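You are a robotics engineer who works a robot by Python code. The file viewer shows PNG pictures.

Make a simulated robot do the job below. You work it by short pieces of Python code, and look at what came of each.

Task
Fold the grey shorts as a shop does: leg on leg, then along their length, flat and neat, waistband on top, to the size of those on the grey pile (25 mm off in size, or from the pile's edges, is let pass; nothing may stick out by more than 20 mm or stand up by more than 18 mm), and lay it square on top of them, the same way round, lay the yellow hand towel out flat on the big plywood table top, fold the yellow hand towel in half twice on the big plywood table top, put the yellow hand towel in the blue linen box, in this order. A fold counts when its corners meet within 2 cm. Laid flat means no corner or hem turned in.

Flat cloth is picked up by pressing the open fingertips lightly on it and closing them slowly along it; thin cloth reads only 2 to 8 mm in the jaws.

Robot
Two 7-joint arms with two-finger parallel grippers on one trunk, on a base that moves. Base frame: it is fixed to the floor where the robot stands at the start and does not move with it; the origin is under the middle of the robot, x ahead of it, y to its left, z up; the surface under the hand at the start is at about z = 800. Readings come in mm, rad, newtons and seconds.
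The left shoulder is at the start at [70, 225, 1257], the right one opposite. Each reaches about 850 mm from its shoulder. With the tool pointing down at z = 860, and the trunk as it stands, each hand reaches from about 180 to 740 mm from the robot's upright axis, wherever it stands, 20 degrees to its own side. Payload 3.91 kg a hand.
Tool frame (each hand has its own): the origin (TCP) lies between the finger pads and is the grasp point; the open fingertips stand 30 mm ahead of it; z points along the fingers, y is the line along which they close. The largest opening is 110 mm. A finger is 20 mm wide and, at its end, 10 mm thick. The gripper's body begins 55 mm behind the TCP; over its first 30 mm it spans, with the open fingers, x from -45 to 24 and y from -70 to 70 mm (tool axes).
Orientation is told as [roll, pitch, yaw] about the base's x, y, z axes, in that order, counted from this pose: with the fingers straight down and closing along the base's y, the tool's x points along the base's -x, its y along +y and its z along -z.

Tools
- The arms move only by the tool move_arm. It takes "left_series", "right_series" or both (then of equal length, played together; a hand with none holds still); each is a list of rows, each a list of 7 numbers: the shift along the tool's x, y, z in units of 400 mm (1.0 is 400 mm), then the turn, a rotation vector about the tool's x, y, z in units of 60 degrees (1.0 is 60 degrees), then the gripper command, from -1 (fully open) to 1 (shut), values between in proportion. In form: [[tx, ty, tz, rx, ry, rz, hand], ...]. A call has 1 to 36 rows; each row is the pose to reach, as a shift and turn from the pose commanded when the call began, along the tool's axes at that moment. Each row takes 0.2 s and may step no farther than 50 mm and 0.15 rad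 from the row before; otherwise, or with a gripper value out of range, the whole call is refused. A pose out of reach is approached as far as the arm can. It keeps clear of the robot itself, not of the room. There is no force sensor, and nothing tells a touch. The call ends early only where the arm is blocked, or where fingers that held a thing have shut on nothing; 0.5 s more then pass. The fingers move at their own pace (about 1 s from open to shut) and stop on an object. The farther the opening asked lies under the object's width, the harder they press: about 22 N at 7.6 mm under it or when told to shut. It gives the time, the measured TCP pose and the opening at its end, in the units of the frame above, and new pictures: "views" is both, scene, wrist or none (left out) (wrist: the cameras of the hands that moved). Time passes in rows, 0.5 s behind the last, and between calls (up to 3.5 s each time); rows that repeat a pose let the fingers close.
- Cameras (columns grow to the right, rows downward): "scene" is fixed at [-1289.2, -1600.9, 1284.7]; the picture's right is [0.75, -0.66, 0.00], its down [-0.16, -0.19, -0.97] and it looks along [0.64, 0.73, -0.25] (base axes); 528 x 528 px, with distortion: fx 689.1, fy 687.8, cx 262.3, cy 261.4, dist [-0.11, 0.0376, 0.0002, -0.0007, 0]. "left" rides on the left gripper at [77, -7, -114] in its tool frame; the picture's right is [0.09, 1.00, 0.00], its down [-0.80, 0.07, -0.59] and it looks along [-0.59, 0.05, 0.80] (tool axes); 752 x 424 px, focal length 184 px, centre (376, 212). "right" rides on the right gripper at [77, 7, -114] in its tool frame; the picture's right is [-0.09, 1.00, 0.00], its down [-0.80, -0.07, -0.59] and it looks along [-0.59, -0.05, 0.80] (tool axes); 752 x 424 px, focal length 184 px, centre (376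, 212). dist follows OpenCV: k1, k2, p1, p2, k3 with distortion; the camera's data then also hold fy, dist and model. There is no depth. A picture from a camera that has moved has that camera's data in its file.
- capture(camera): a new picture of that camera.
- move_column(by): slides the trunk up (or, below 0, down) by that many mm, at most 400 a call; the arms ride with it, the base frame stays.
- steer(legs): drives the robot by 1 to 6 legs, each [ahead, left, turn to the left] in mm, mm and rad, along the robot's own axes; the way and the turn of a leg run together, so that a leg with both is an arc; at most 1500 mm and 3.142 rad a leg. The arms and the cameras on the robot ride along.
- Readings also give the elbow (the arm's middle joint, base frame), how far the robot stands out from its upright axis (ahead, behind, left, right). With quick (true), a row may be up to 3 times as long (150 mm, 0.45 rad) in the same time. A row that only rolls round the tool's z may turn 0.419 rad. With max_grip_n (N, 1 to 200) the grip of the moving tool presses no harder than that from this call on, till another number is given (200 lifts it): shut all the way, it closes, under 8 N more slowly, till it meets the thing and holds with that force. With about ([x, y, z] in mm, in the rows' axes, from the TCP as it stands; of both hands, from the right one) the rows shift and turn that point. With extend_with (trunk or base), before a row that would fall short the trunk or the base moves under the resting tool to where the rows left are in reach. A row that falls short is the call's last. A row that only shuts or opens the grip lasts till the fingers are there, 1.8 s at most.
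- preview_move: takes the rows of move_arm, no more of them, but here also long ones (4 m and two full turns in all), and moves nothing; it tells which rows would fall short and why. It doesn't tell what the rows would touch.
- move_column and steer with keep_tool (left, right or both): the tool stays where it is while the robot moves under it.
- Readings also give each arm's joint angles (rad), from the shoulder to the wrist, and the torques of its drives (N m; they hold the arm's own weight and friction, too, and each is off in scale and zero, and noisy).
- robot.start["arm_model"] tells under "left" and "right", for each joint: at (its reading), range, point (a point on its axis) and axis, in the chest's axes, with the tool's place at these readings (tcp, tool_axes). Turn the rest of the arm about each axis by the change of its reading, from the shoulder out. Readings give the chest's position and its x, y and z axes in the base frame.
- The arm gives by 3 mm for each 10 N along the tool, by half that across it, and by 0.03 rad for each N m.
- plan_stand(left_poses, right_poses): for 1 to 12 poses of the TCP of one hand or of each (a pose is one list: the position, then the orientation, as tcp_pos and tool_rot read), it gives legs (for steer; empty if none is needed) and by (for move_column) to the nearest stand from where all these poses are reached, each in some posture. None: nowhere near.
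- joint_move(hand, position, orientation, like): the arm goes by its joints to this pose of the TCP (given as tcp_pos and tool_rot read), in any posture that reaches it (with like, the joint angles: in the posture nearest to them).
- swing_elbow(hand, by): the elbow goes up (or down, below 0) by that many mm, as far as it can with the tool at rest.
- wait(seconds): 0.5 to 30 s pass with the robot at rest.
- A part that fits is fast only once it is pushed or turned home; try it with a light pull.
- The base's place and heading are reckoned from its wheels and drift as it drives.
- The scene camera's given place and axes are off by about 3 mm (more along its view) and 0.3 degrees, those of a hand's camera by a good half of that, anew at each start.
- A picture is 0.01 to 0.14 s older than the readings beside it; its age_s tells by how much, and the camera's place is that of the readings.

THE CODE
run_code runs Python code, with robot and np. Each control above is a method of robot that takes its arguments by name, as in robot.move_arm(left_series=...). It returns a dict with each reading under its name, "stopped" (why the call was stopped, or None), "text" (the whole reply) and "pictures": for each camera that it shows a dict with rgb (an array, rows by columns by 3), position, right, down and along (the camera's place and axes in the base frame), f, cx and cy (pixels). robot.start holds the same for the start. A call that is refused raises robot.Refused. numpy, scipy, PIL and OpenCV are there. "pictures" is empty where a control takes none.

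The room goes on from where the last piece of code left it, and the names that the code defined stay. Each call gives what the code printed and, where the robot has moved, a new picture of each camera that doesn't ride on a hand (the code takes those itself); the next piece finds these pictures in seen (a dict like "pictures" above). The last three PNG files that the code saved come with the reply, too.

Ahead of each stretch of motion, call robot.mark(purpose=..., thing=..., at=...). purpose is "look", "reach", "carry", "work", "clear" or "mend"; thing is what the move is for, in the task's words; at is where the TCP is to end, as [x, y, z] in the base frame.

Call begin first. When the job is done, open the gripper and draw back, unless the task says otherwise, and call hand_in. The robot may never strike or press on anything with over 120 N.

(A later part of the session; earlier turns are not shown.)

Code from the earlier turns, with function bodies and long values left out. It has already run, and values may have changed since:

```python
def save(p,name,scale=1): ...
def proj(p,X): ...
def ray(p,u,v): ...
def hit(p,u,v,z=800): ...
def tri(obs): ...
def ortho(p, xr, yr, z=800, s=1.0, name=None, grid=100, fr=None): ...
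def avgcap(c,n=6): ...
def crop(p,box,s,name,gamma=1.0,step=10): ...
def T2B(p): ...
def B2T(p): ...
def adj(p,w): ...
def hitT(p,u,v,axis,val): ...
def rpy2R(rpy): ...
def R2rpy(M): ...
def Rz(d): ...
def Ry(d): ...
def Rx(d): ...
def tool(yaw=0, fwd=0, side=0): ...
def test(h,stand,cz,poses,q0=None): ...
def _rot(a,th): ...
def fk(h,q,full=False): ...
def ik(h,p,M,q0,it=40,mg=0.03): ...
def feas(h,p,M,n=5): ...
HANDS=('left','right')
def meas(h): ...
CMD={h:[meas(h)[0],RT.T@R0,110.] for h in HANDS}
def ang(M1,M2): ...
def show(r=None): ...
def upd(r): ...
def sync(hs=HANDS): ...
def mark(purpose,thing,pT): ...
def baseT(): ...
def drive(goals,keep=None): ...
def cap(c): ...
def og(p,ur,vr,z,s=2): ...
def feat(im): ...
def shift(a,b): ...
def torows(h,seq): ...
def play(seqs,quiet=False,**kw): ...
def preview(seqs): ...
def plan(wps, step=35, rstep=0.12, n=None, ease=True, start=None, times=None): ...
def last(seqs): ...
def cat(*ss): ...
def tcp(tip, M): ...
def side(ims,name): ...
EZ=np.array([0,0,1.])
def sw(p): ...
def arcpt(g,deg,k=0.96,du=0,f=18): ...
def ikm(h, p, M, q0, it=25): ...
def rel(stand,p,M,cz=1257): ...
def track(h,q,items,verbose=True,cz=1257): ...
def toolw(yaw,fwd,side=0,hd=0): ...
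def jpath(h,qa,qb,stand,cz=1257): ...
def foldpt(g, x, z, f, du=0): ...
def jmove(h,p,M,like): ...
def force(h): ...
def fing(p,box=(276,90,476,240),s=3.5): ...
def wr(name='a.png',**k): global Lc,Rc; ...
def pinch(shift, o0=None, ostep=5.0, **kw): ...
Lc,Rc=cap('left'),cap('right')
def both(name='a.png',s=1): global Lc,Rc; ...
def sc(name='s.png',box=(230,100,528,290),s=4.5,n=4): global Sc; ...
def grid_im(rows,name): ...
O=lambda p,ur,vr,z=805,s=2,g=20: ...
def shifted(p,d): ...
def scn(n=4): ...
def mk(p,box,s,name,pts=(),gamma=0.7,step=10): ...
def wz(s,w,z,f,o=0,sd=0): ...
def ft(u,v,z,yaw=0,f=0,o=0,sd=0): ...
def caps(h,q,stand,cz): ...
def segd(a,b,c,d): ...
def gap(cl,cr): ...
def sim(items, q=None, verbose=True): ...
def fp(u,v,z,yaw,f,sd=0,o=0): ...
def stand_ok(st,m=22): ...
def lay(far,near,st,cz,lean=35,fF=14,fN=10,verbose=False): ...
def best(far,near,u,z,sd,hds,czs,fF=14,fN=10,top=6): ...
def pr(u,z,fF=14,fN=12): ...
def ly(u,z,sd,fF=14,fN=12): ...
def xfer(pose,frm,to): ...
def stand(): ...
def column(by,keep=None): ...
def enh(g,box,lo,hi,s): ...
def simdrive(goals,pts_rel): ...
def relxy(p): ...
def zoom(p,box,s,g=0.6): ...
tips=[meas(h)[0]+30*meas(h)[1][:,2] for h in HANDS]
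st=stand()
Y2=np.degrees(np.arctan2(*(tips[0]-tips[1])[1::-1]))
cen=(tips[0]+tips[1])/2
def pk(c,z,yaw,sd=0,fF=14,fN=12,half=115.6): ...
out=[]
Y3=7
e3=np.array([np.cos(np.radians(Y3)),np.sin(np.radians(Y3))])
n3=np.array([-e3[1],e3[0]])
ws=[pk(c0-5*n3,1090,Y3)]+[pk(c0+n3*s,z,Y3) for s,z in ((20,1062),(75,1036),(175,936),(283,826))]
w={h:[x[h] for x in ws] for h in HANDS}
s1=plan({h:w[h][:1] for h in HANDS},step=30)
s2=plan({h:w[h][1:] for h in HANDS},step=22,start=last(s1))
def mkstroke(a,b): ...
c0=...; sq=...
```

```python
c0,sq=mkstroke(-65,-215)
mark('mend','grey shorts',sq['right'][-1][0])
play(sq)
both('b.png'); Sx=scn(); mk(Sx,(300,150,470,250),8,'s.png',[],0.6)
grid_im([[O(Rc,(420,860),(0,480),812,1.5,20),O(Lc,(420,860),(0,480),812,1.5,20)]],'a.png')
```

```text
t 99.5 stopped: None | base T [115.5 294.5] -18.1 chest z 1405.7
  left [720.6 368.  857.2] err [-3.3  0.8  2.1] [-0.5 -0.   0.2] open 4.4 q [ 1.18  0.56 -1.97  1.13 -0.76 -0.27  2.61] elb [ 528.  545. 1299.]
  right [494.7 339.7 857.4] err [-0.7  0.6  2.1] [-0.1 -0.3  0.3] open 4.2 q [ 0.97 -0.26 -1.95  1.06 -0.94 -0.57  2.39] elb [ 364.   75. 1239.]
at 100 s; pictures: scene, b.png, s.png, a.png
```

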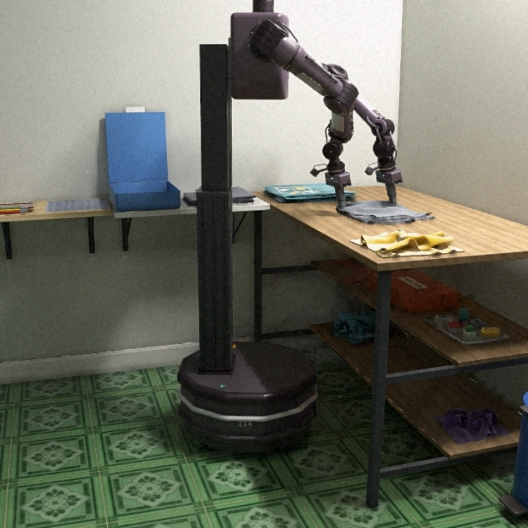

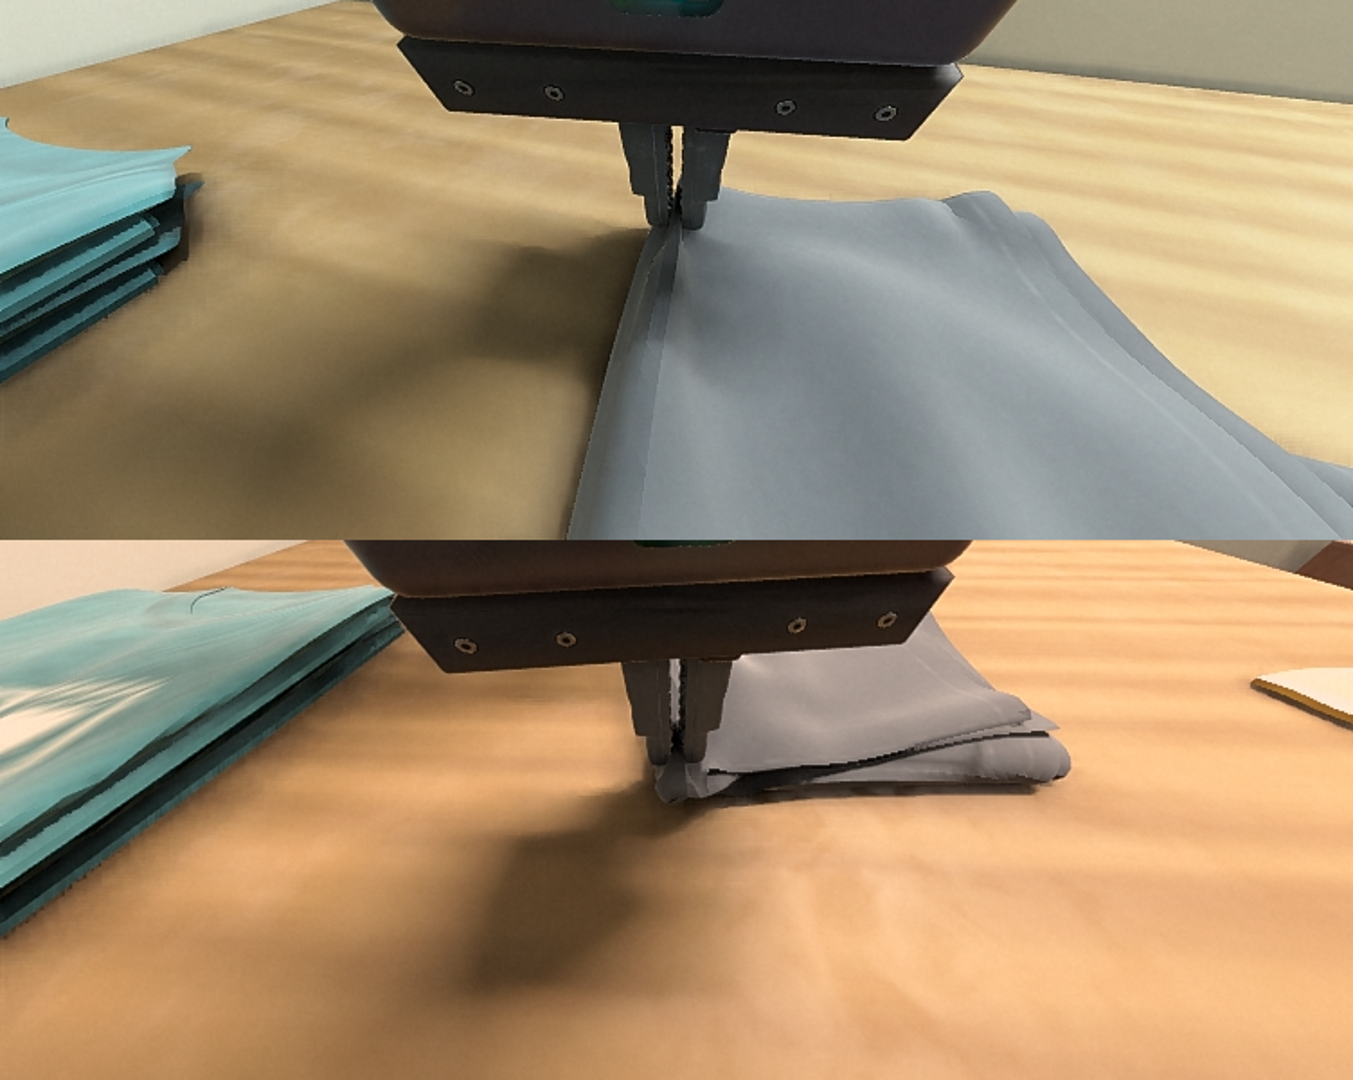

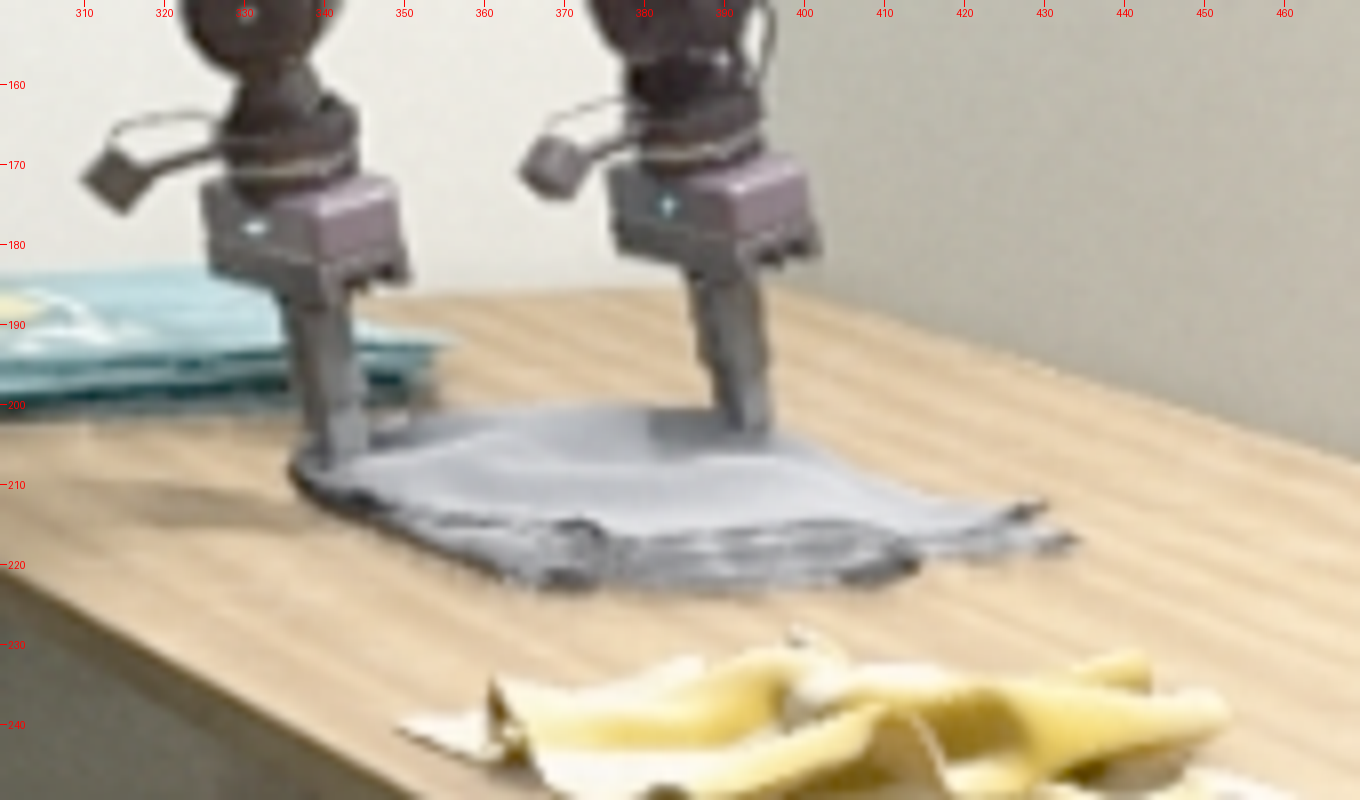

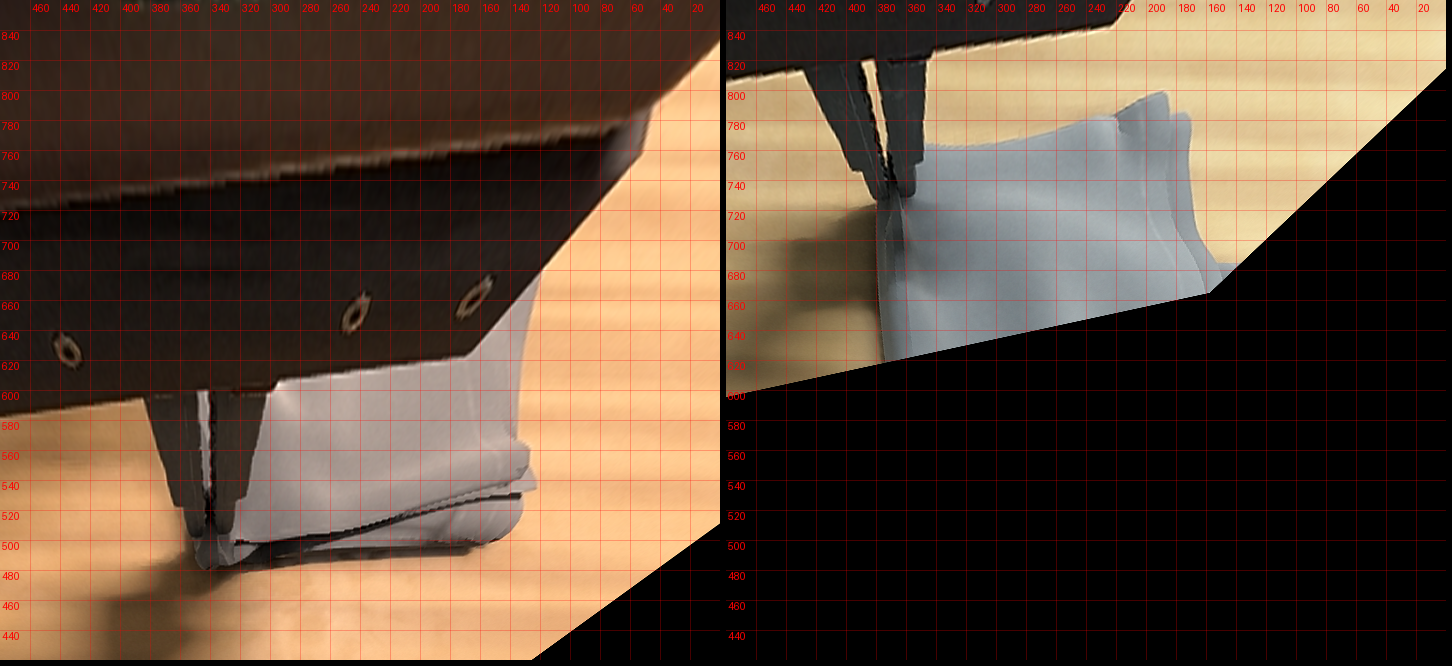

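```python
n3d=np.array([*n3,0]); e3d=np.array([*e3,0])
mark('mend','grey shorts',ft(545,190,900,Y3,12,0)[0])
op={h:[(CMD[h][0]+n3d*d+EZ*e,CMD[h][1],o) for d,e,o in [(0,0,16),(2,2,28),(3,8,32)]] for h in HANDS}
up=plan({'left':[(CMD['left'][0]+EZ*50,CMD['left'][1],32),ft(745,232,895,Y3,10,32)],'right':[(CMD['right'][0]+EZ*50,CMD['right'][1],32),ft(530,195,895,Y3,12,32)]},start=last(op),step=35)
sq=cat(op,up); preview(sq); play(sq)
both('b.png'); Sx=scn(); mk(Sx,(300,150,470,250),8,'s.png',[],0.6)
grid_im([[O(Rc,(420,860),(0,480),818,1.5,20),O(Lc,(420,860),(0,480),812,1.5,20)]],'a.png')
```

```text
preview: every row is in reach
t 107.0 stopped: None | base T [115.5 294.5] -18.1 chest z 1405.4
  left [737.4 232.  928.9] err [-2.4  0.6  2.6] [-0.2 -0.1  0. ] open 32.5 q [ 1.28  0.22 -1.84  0.85 -1.05 -0.16  2.68] elb [ 537.  440. 1315.]
  right [522.9 195.1 928.4] err [-0.9  0.9  2. ] [ 0.  -0.1  0.3] open 32.2 q [ 1.18  0.19 -1.84  1.52 -1.04 -0.52  2.37] elb [ 362.  -66. 1288.]
at 107 s; pictures: scene, b.png, s.png, a.png
```

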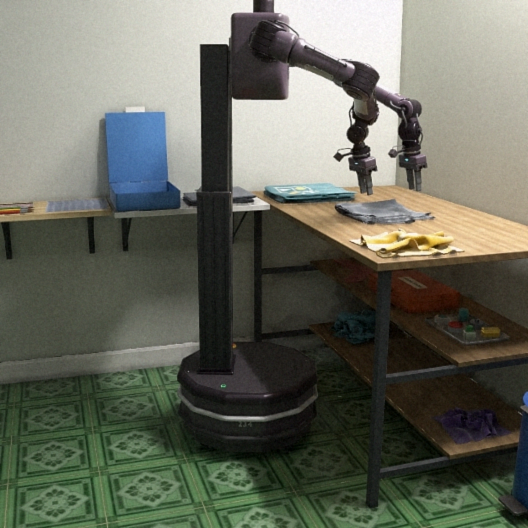

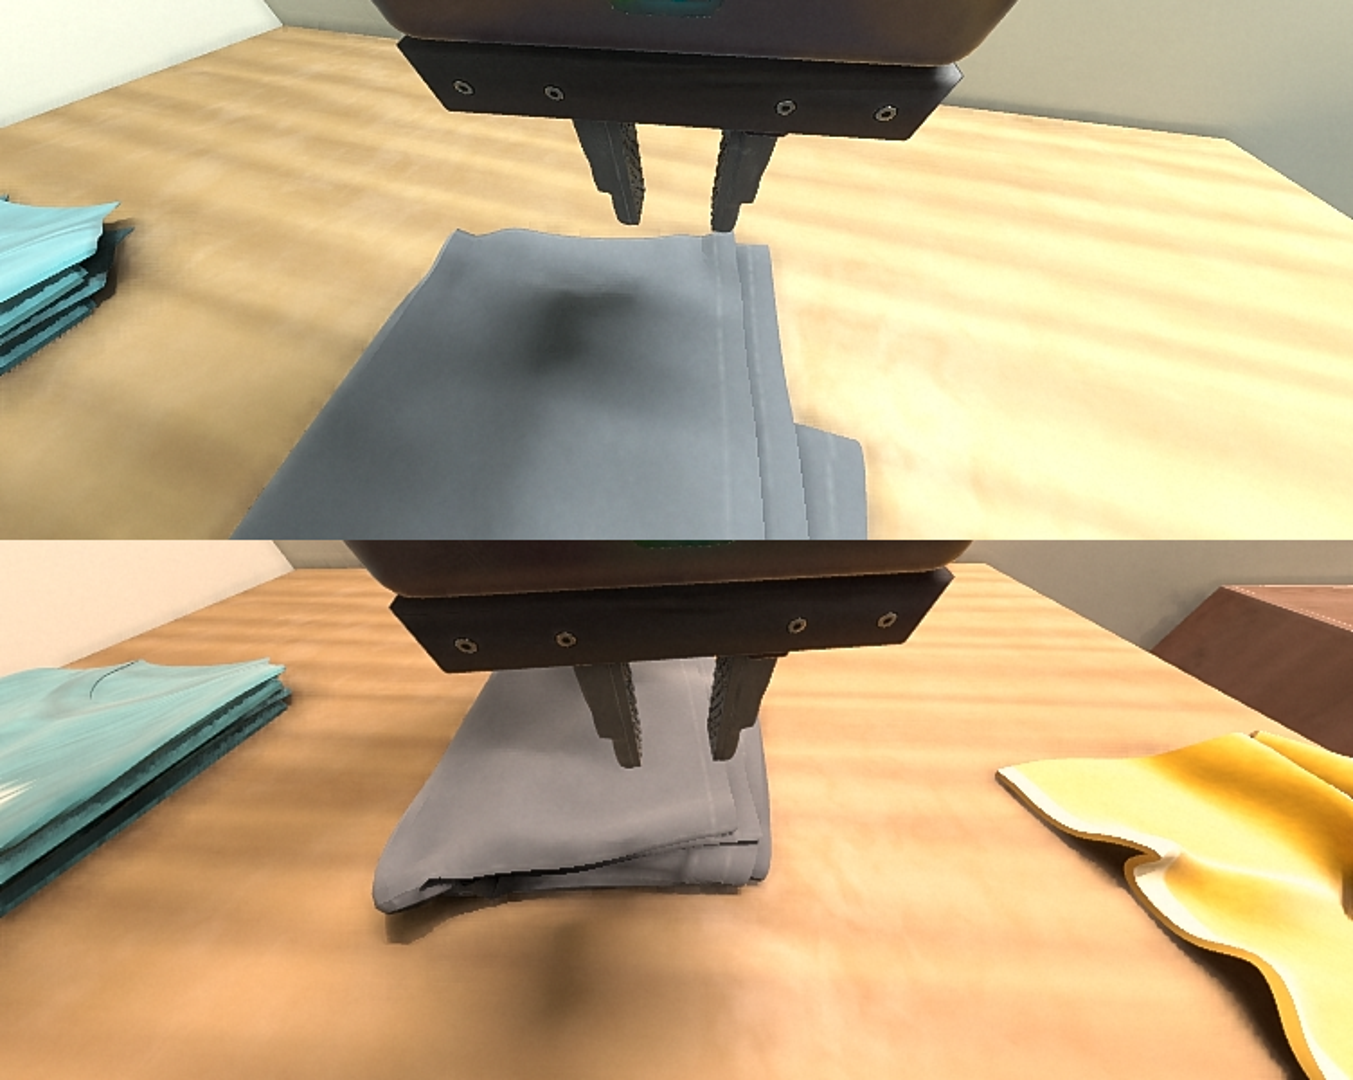

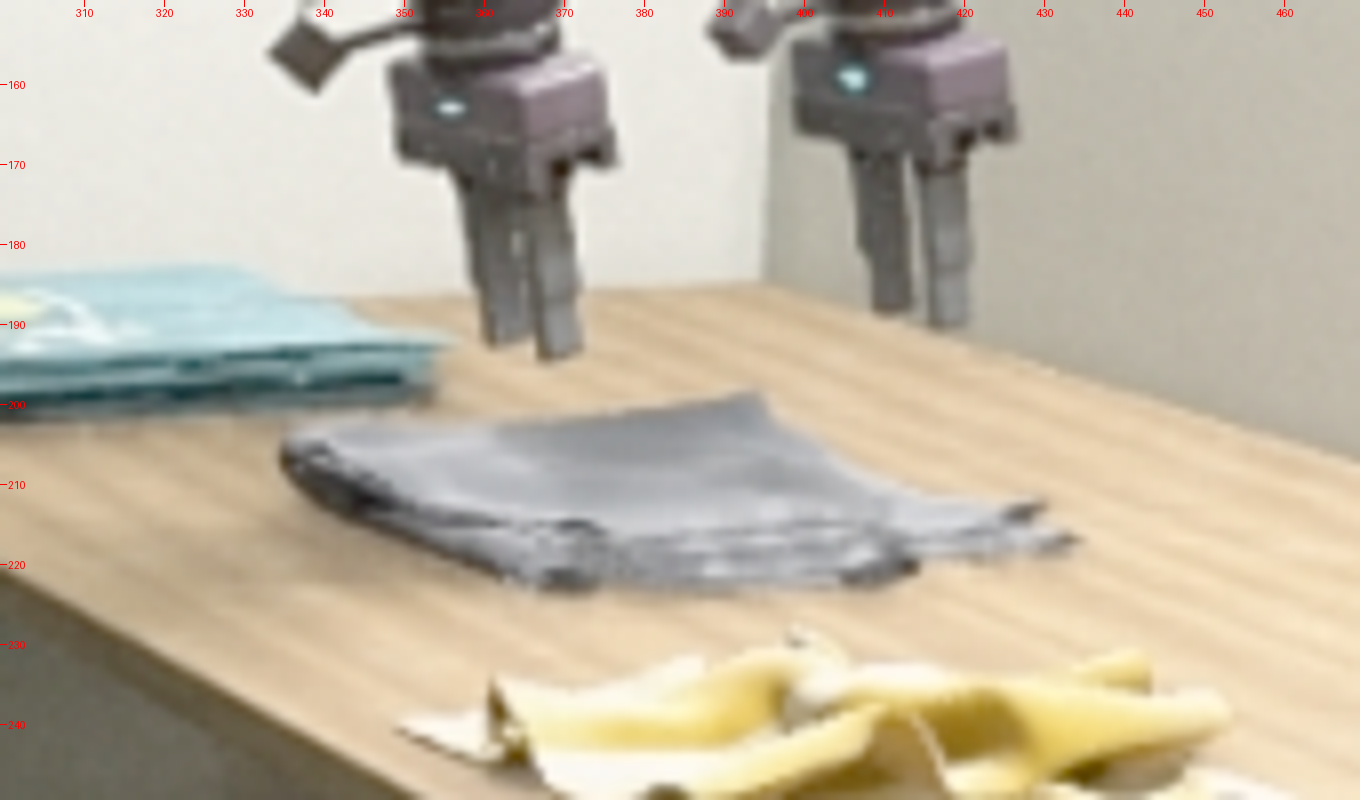

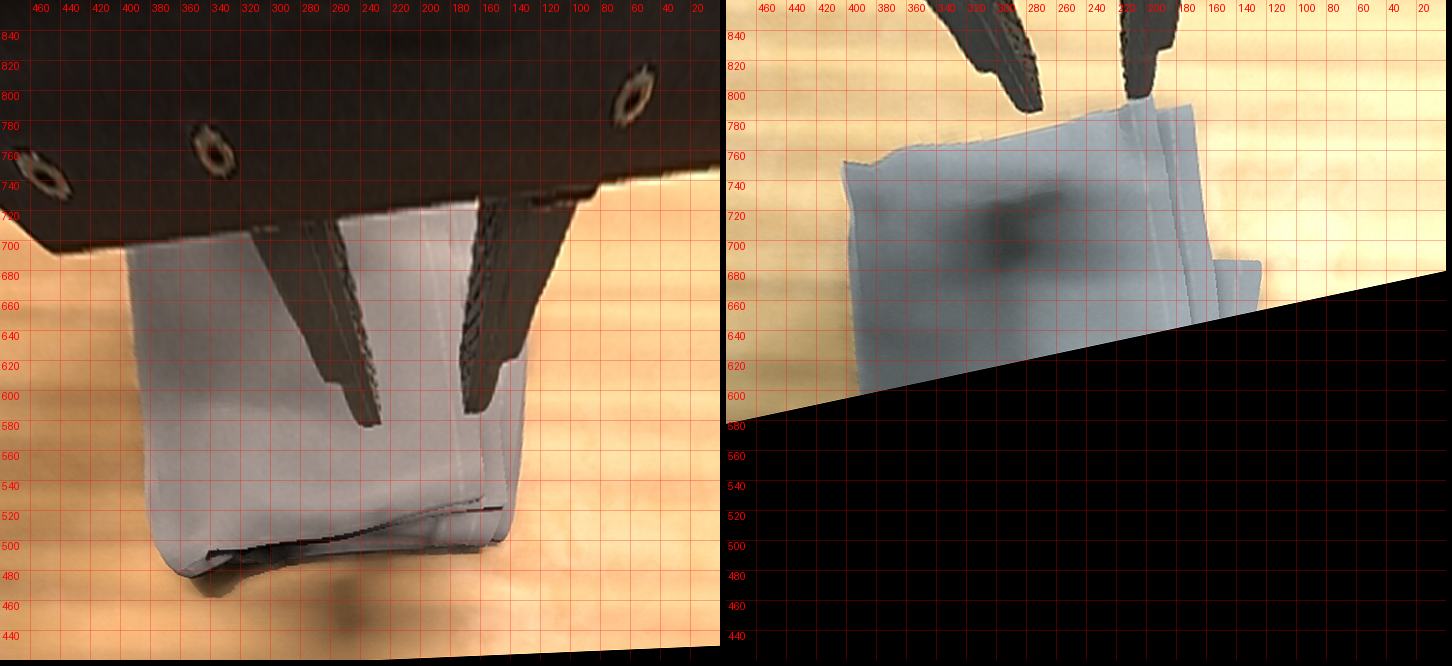

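```python
aL=np.array([768,222.]); aR=np.array([562,192.])
mark('mend','grey shorts',ft(*(aR-22*n3),820,Y3,12,0)[0])
d=plan({'left':[ft(*aL,830,Y3,8,0),ft(*aL,804.8,Y3,8,0)],'right':[ft(*aR,842,Y3,10,0),ft(*aR,819,Y3,10,0)]},times=[3,3],n=7)
play(d); wr('a.png',box=(256,60,496,240),s=3)
s=plan({'left':[ft(*(aL-24*n3),804.8,Y3,8,0)],'right':[ft(*(aR-18*n3),819,Y3,10,0)]},n=5,ease=False)
play(s); wr('b.png',box=(256,60,496,240),s=3)
grid_im([[O(Rc,(420,860),(0,480),822,1.5,20),O(Lc,(420,860),(0,480),807,1.5,20)]],'c.png')
```

```text
t 111.7 stopped: None | base T [115.5 294.5] -18.1 chest z 1405.7
  left [762.9 220.2 842.7] err [-0.9 -1.3  6.8] [-0.3  0.1  0.1] open 0.0 q [ 0.87 -0.14 -0.21  0.17  0.02 -0.93  0.66] elb [ 467.  366. 1231.]
  right [556.9 192.1 854.5] err [0.1 0.7 4.2] [ 0.2 -0.4  0.3] open 0.0 q [ 1.08  0.05 -1.9   1.13 -0.88 -0.41  2.15] elb [ 364.  -23. 1258.]
!! STOP clock: 112.6
left_tcp_pos: [787.7, -96.7, 843.4]
left_tool_rot: [-0.005, -0.138, -0.277]
left_opening: 0.0
left_joint angles: [0.88, -0.143, -0.209, 0.161, 0.023, -0.93, 0.667]
left_joint torques: [18.1, -3.04, 0.29, 7.31, 0.0, 0.18, -0.02]
left_elbow: [573.0, 152.0, 1232.0]
left hand out of reach, approached as far as the arm can: row 1 (row 1: the arm is stretched; short by 3.0 mm and 0.0 rad)
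right_tcp_pos: [586.6, -44.0, 854.6]
right_tool_rot: [0.002, -0.182, -0.274]
right_opening: 0.0
right_joint angles: [1.079, 0.063, -1.902, 1.138, -0.876, -0.407, 2.149]
right_joint torques: [15.36, -3.11, 6.9, 2.29, 0.29, 0.08, -0.04]
right_elbow: [324.0, -165.0, 1258.0]
left joints allow a turn about the tool's z of: [3.84, -2.443]
right joints allow a turn about the tool's z of: [2.967, -5.585]
trunk travel left (down, up): [-901.0, 39.0]
robot x, y, heading: [221.4, 226.0, -0.718]
stands out: [680.0, 260.0, 290.0, 300.0]
chest position: [227.5, 218.5, 1405.7]
chest axes: [[0.7533, -0.6577, -0.0048], [0.6577, 0.7533, -0.0003], [0.0038, -0.0029, 1.0]]
t 112.6 stopped: None | base T [115.5 294.5] -18.1 chest z 1405.7
  left [762.9 218.8 843.4] err [-3.9 21.1  7.5] [-0.3  0.1  0.1] open 0.0 q [ 0.88 -0.14 -0.21  0.16  0.02 -0.93  0.67] elb [ 468.  364. 1232.]
  right [557.2 188.7 854.6] err [-1.9 15.2  4.3] [ 0.2 -0.4  0.3] open 0.0 q [ 1.08  0.06 -1.9   1.14 -0.88 -0.41  2.15] elb [ 363.  -25. 1258.]
Traceback (most recent call last):
  File "code57", line 7, in <module>
    play(s); wr('b.png',box=(256,60,496,240),s=3)
    ~~~~^^^
  File "code11", line 20, in play
    raise RuntimeError('move stopped')
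RuntimeError: move stopped
at 113 s; pictures: scene, a.png
```

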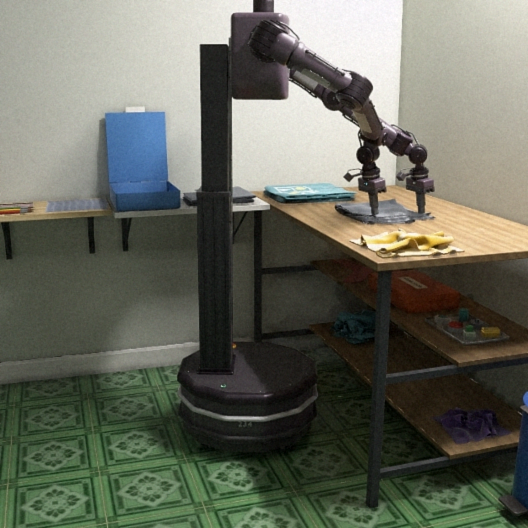

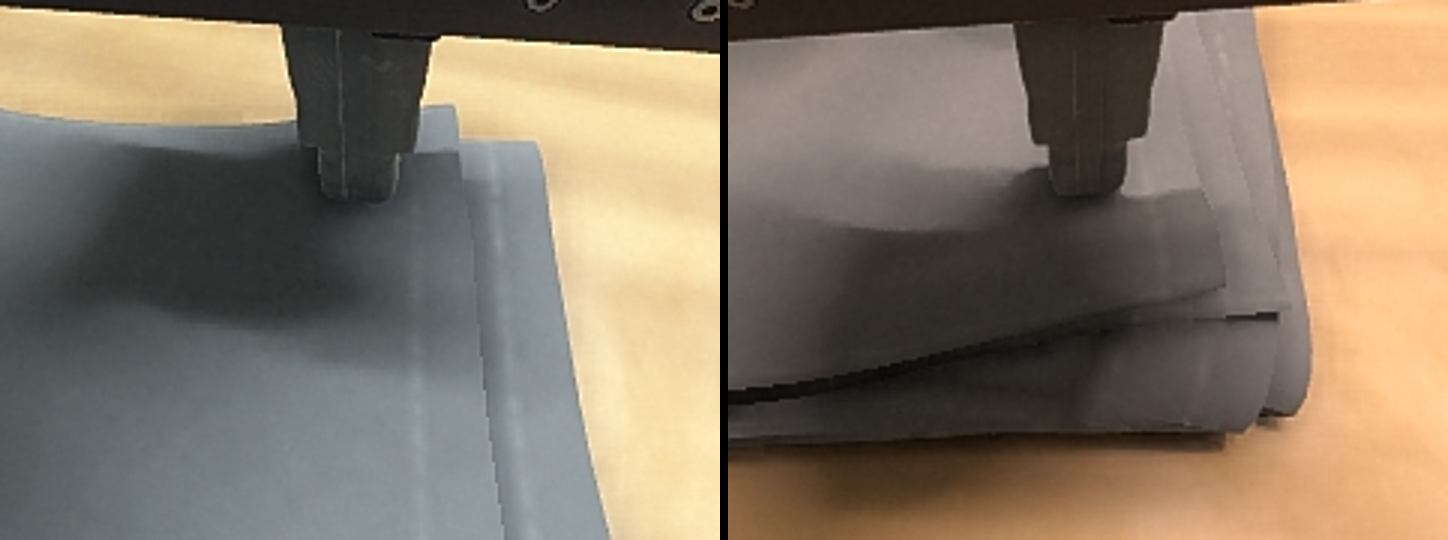

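```python
CMD['left'][0]=CMD['left'][0]+0; 
play({h:[(CMD[h][0]+8*EZ,CMD[h][1],0)] for h in HANDS},quiet=True)
r=column(-120,keep='both'); print(r['text'][-300:])
wr('a.png',box=(256,60,496,240),s=3)
```

```text
t 116.3 stopped: None | base T [115.5 294.5] -18.1 chest z 1285.7
  left [759.  220.8 854.6] err [-3.9  2.   3.2] [0. 0. 0.] open 0.0 q [ 0.58 -0.06 -0.24  1.04  0.   -1.51  0.67] elb [ 420.  406. 1047.]
  right [557.5 188.5 863.5] err [ 0.3 -0.2  0.9] [-0.1  0.  -0.1] open 0.0 q [ 1.28  0.17 -1.75  1.48 -1.19 -0.4   2.39] elb [ 376.  -63. 1198.]
]
right_elbow: [321.0, -204.9, 1198.0]
trunk travel left (down, up): [-781.0, 159.0]
robot x, y, heading: [221.4, 226.0, -0.718]
stands out: [670.0, 260.0, 280.0, 320.0]
chest position: [226.9, 218.9, 1285.7]
chest axes: [[0.7533, -0.6577, -0.0047], [0.6577, 0.7533, -0.0003], [0.0038, -0.0029, 1.0]]
at 116 s; pictures: scene, a.png
```

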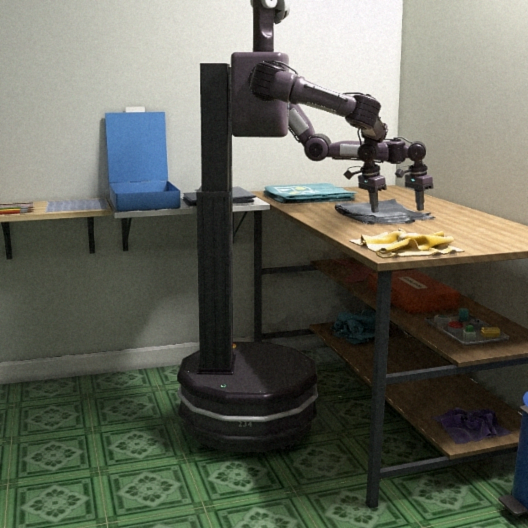

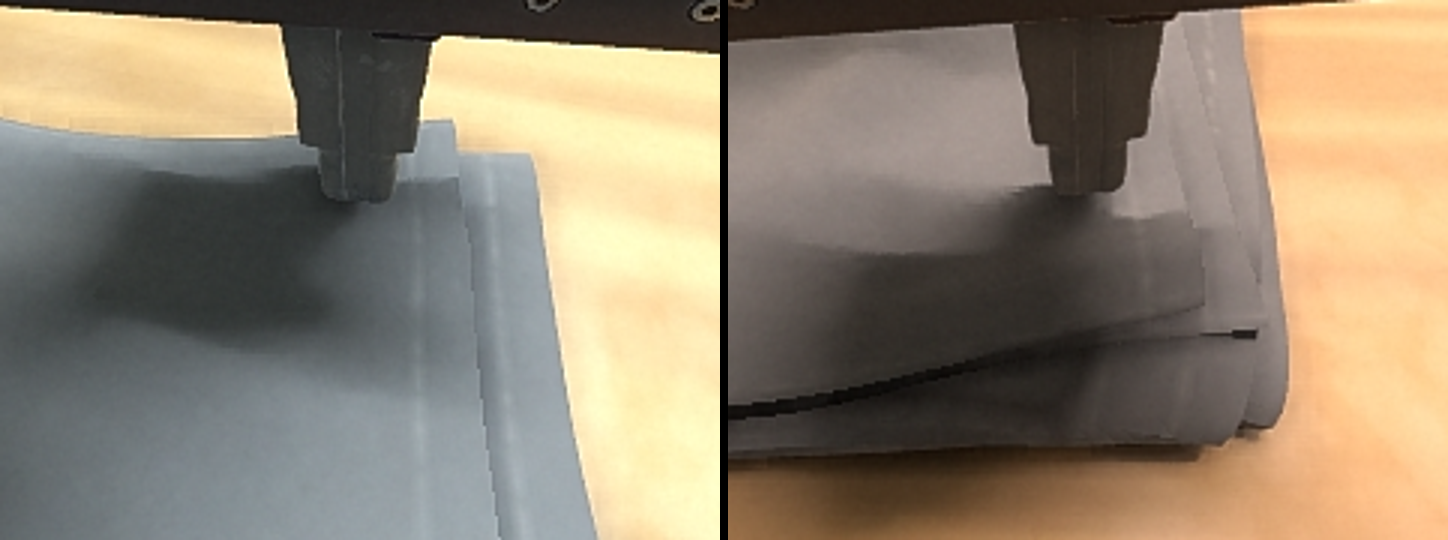

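```python
sync()
sq=plan({'left':[ft(*aL,806.5,Y3,8,0),ft(*(aL-24*n3),806.5,Y3,8,0)],'right':[ft(*aR,825.3,Y3,10,0),ft(*(aR-18*n3),825,Y3,10,0)]},times=[2,5],n=8)
preview(sq); play(sq); wr('b.png',box=(256,60,496,240),s=3)
grid_im([[O(Rc,(420,860),(0,480),822,1.5,20),O(Lc,(420,860),(0,480),807,1.5,20)]],'c.png')
```

```text
preview: every row is in reach
t 118.5 stopped: None | base T [115.5 294.5] -18.1 chest z 1285.7
  left [766.3 198.3 837.6] err [-0.4  0.6  0. ] [ 0.2 -0.   0. ] open 0.0 q [ 0.67 -0.1  -0.27  0.86  0.02 -1.42  0.69] elb [ 433.  389. 1064.]
  right [558.4 173.5 855.2] err [-0.6 -0.  -1.1] [-0.1  0.2 -0.1] open 0.0 q [ 1.27  0.2  -1.75  1.47 -1.17 -0.4   2.35] elb [ 371.  -71. 1195.]
at 118 s; pictures: scene, b.png, c.png
```

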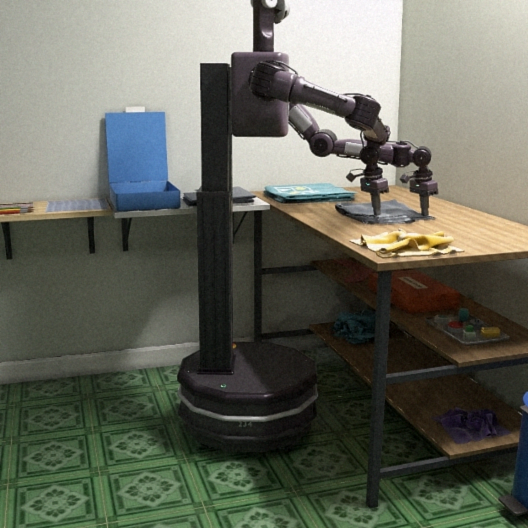

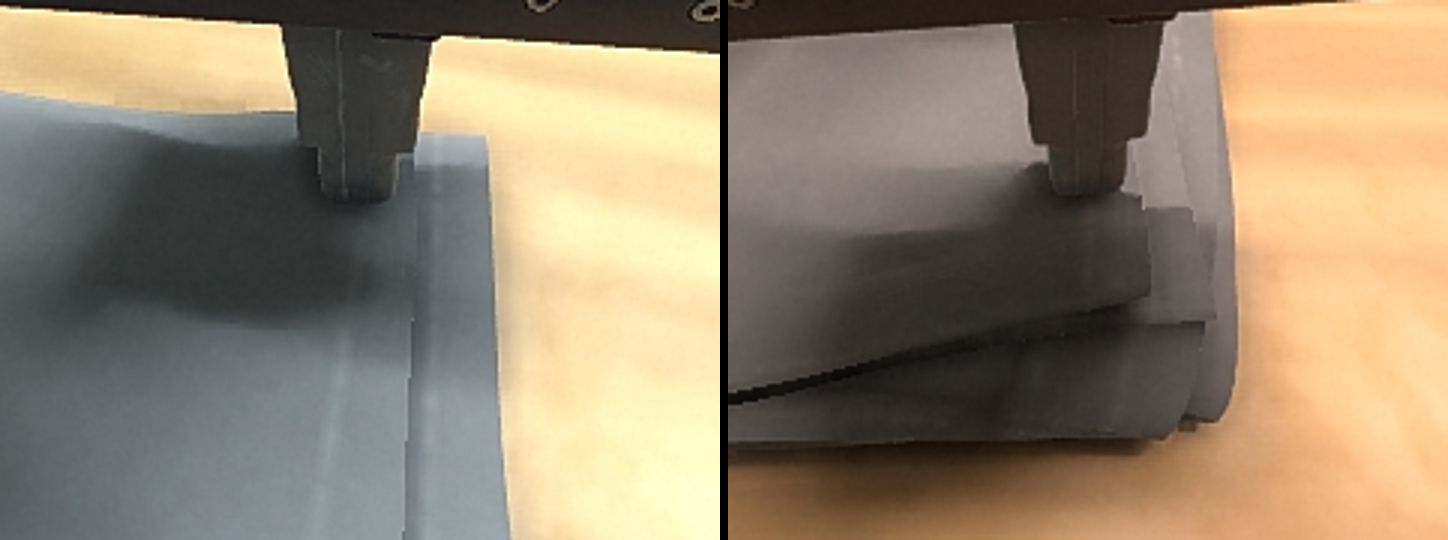

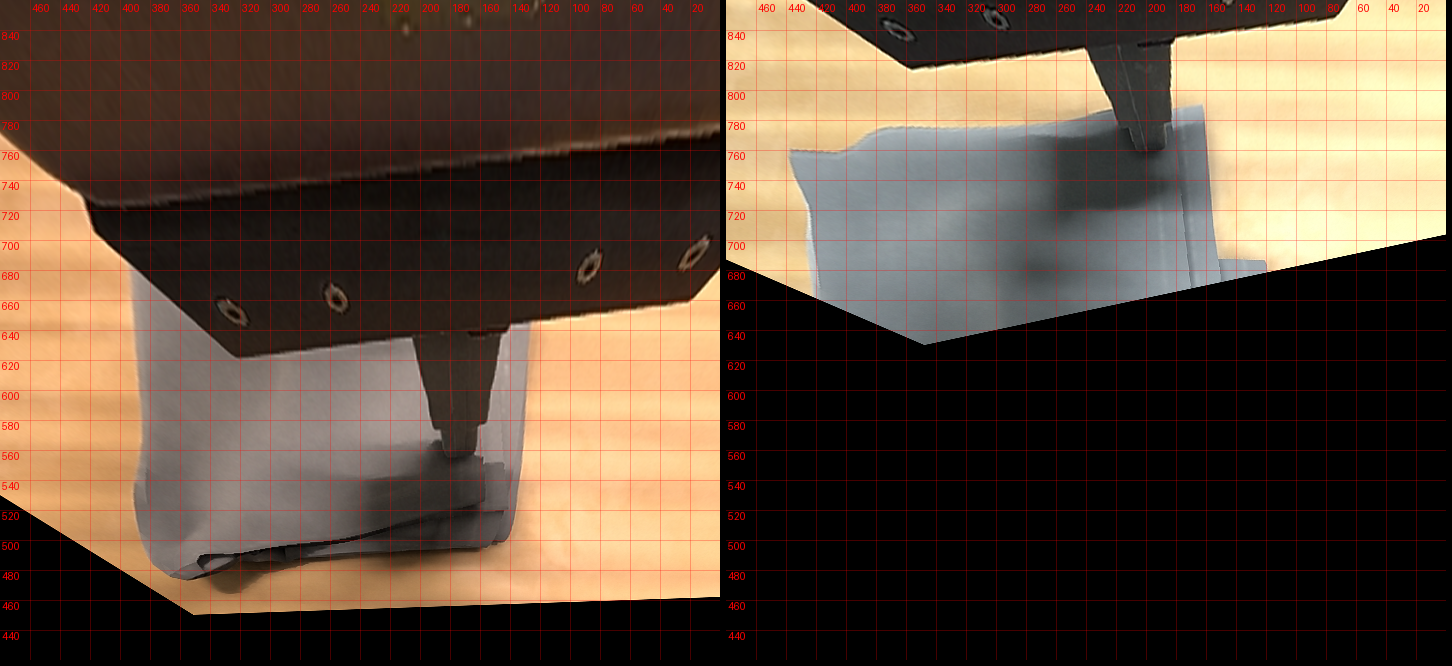

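```python
pL=np.array([762,209.]); pR=np.array([560,188.])
mark('mend','grey shorts',ft(*pR,822,Y3,10,34)[0])
sq=plan({'left':[ft(768,200,818,Y3,8,10),ft(*pL,820,Y3,8,34),ft(*pL,815,Y3,8,34),ft(*pL,803.9,Y3,8,34)],'right':[ft(563,177,838,Y3,10,10),ft(*pR,840,Y3,10,34),ft(*pR,834,Y3,10,34),ft(*pR,822.3,Y3,10,34)]},times=[1,2,1,2],n=7)
play(sq); wr('a.png',box=(256,60,496,240),s=3)
```

```text
t 120.2 stopped: None | base T [115.5 294.5] -18.1 chest z 1285.8
  left [757.4 208.8 836.1] err [-0.4  0.3  1.1] [ 0.1 -0.4  0. ] open 34.0 q [ 0.61 -0.07 -0.27  0.95  0.03 -1.44  0.68] elb [ 422.  400. 1051.]
  right [554.1 187.6 852.8] err [-0.7  0.3 -0.8] [-0.   0.2 -0.1] open 33.7 q [ 1.26  0.17 -1.75  1.46 -1.18 -0.41  2.37] elb [ 373.  -61. 1190.]
at 120 s; pictures: scene, a.png
```

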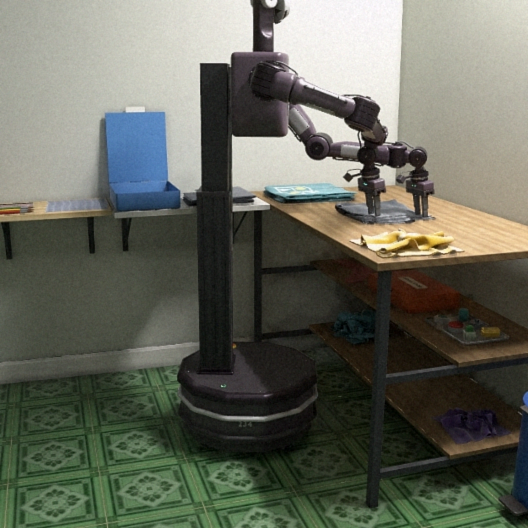

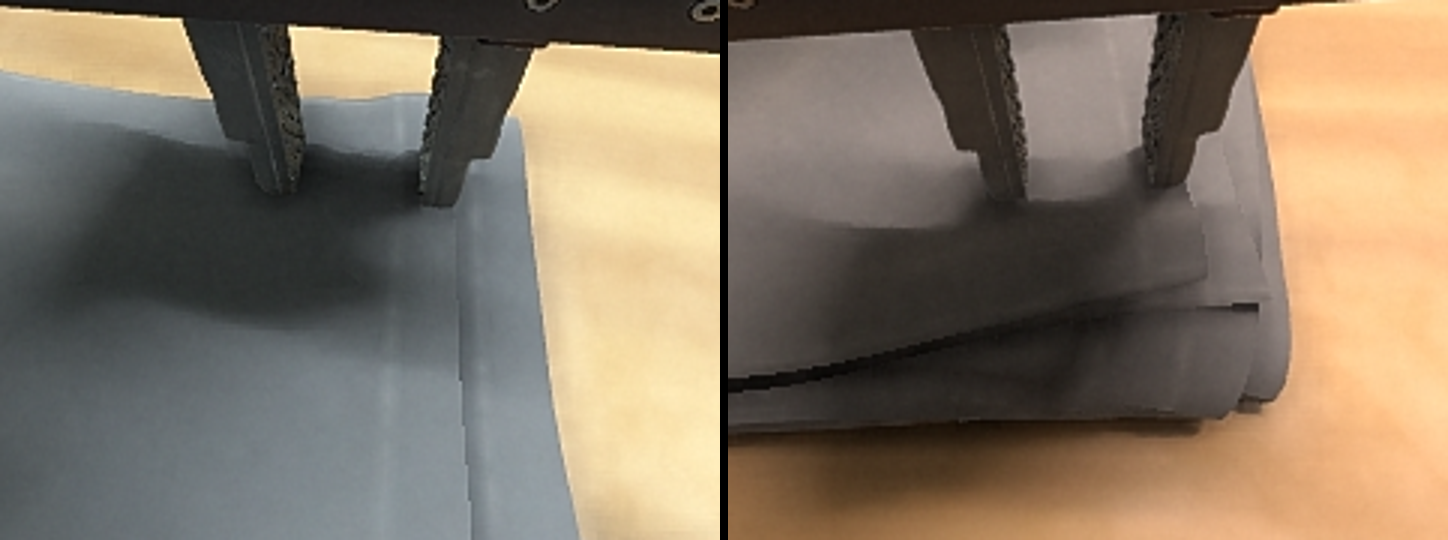

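```python
play({'right':[(CMD['right'][0]-3*EZ,CMD['right'][1],34)]})
e=(meas('right')[0]-CMD['right'][0])[2]
if e<-0.5: play({'right':[(CMD['right'][0]-2*EZ,CMD['right'][1],34)]})
pinch({'left':n3d,'right':n3d},ostep=4.4)
wr('a.png',box=(256,60,496,240),s=3)
```

```text
t 120.7 stopped: None | base T [115.5 294.5] -18.1 chest z 1285.8
  left [757.6 208.7 836.1] err [-0.3  0.2  1.1] [ 0.1 -0.4  0. ] open 34.0 q [ 0.61 -0.07 -0.27  0.95  0.03 -1.44  0.68] elb [ 422.  400. 1051.]
  right [554.3 187.5 849.7] err [-0.5  0.1 -0.9] [-0.   0.2 -0.1] open 33.7 q [ 1.25  0.17 -1.75  1.45 -1.18 -0.41  2.37] elb [ 373.  -61. 1189.]
t 121.2 stopped: None | base T [115.5 294.5] -18.1 chest z 1285.7
  left [757.6 208.7 836.1] err [-0.3  0.2  1.1] [ 0.1 -0.4  0. ] open 34.0 q [ 0.61 -0.07 -0.27  0.95  0.03 -1.44  0.68] elb [ 422.  400. 1051.]
  right [554.2 187.8 848. ] err [-0.6  0.4 -0.6] [-0.   0.2 -0.1] open 33.7 q [ 1.25  0.17 -1.75  1.45 -1.17 -0.42  2.36] elb [ 373.  -60. 1188.]
t 122.9 stopped: None | base T [115.5 294.5] -18.1 chest z 1286.0
  left [756.  222.6 836.2] err [-0.1  0.2  1.2] [-0.2 -0.3  0.1] open 2.9 q [ 0.57 -0.05 -0.25  1.01  0.02 -1.46  0.67] elb [ 417.  408. 1045.]
  right [552.5 201.6 847.5] err [-0.7  0.3 -1.1] [-0.1 -0.  -0. ] open 0.0 q [ 1.25  0.13 -1.77  1.44 -1.17 -0.42  2.39] elb [ 378.  -49. 1189.]
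at 123 s; pictures: scene, a.png
```

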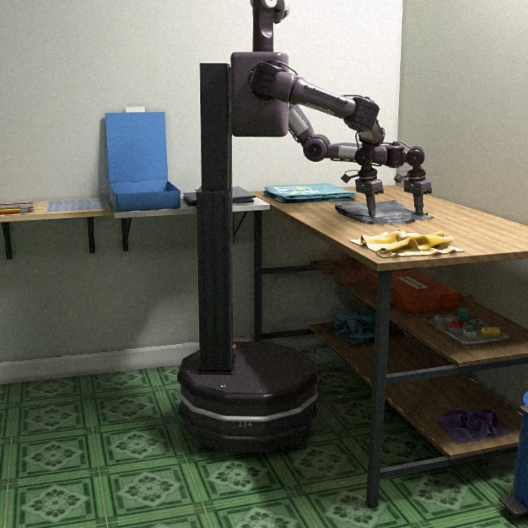

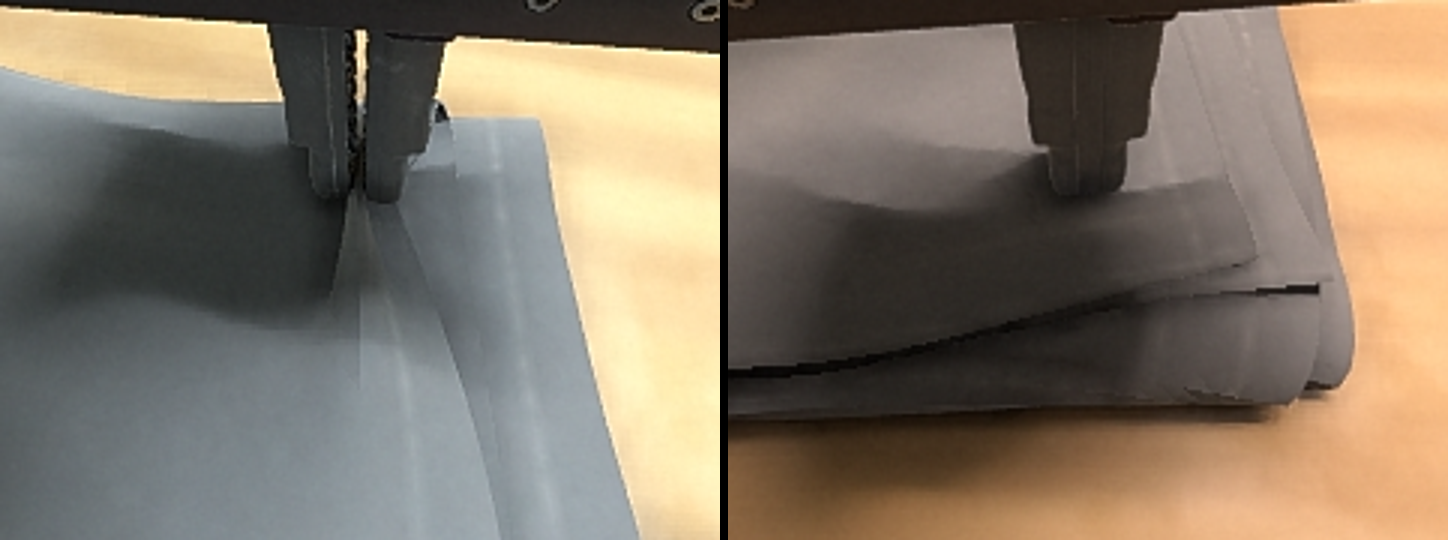

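```python
sq=plan({'right':[ft(558,200,834,Y3,10,8),ft(*pR,836,Y3,10,34),ft(*pR,830,Y3,10,34),ft(*pR,813.5,Y3,10,34)]},times=[1,2,1,2],n=7)
play(sq)
for k in range(3):
    e=(meas('right')[0]-CMD['right'][0])[2]
    if e>0.0: break
    play({'right':[(CMD['right'][0]-min(2.5,max(1.2,0.6-e))*EZ,CMD['right'][1],34)]})
wr('a.png',box=(256,60,496,240),s=3)
```

```text
t 124.7 stopped: None | base T [115.5 294.5] -18.1 chest z 1286.0
  left [755.9 222.6 836.3] err [-0.2  0.2  1.3] [-0.2 -0.3  0.1] open 2.9 q [ 0.57 -0.05 -0.25  1.01  0.02 -1.46  0.67] elb [ 417.  408. 1045.]
  right [554.1 187.1 844.1] err [-0.7 -0.3 -0.7] [-0.1  0.1 -0. ] open 33.8 q [ 1.24  0.16 -1.76  1.44 -1.16 -0.42  2.35] elb [ 373.  -60. 1187.]
t 125.2 stopped: None | base T [115.5 294.5] -18.1 chest z 1286.0
  left [755.9 222.6 836.2] err [-0.2  0.2  1.2] [-0.2 -0.3  0.1] open 2.9 q [ 0.57 -0.05 -0.25  1.01  0.02 -1.46  0.67] elb [ 417.  408. 1045.]
  right [554.  187.1 843. ] err [-0.8 -0.2 -0.5] [-0.1  0.1 -0. ] open 33.7 q [ 1.24  0.16 -1.76  1.44 -1.16 -0.42  2.35] elb [ 373.  -60. 1186.]
t 125.7 stopped: None | base T [115.5 294.5] -18.1 chest z 1286.0
  left [755.9 222.7 836.3] err [-0.3  0.3  1.3] [-0.2 -0.3  0.1] open 2.9 q [ 0.57 -0.05 -0.25  1.01  0.02 -1.46  0.67] elb [ 417.  408. 1045.]
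  right [553.8 187.2 842.3] err [-1.  -0.2  0. ] [-0.1  0.1 -0. ] open 33.7 q [ 1.24  0.16 -1.76  1.44 -1.16 -0.42  2.35] elb [ 373.  -59. 1186.]
t 126.2 stopped: None | base T [115.5 294.5] -18.1 chest z 1286.0
  left [755.9 222.7 836.3] err [-0.3  0.3  1.3] [-0.2 -0.3  0.1] open 2.9 q [ 0.57 -0.05 -0.25  1.01  0.02 -1.46  0.67] elb [ 417.  408. 1045.]
  right [553.8 187.2 841.9] err [-1.  -0.2  0.8] [-0.1  0.1 -0. ] open 33.7 q [ 1.24  0.16 -1.76  1.44 -1.15 -0.42  2.35] elb [ 373.  -59. 1186.]
at 126 s; pictures: scene, a.png
```

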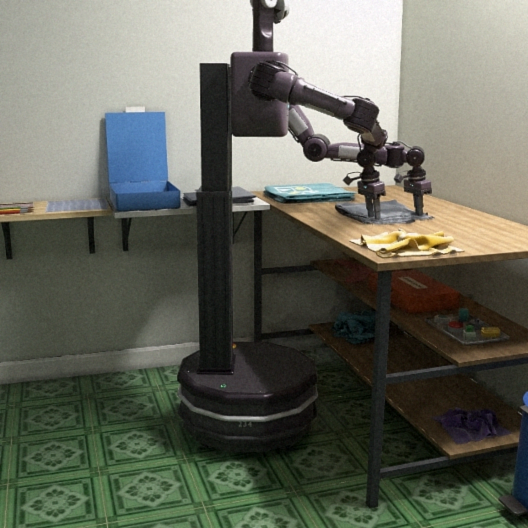

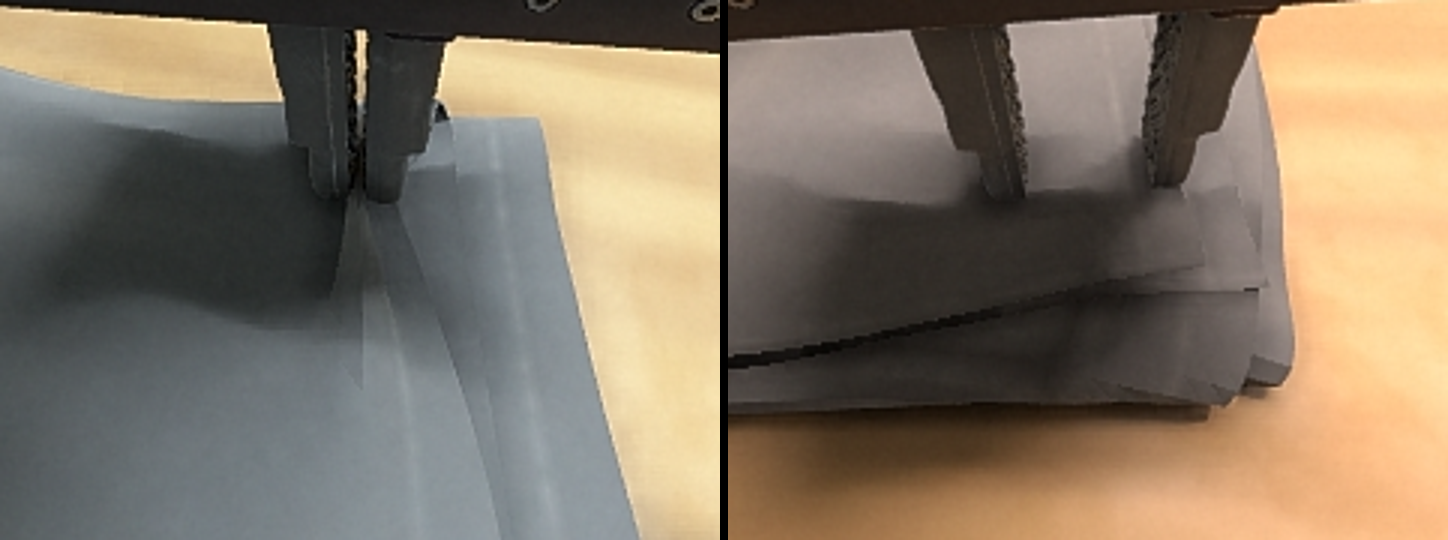

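```python
play({'right':[(CMD['right'][0]+0.6*EZ,CMD['right'][1],34)]},quiet=True)
pinch({'right':n3d},ostep=4.4)
wr('a.png',box=(256,60,496,240),s=3)
```

```text
t 128.1 stopped: None | base T [115.5 294.5] -18.1 chest z 1286.0
  left [756.  222.7 836.2] err [-0.2  0.3  1.2] [-0.2 -0.3  0.2] open 2.9 q [ 0.57 -0.05 -0.25  1.01  0.02 -1.46  0.67] elb [ 417.  408. 1045.]
  right [552.8 200.8 842. ] err [-0.3 -0.5  0.3] [-0.3  0.1 -0. ] open 6.1 q [ 1.23  0.12 -1.76  1.42 -1.17 -0.43  2.37] elb [ 376.  -49. 1183.]
at 128 s; pictures: scene, a.png
```

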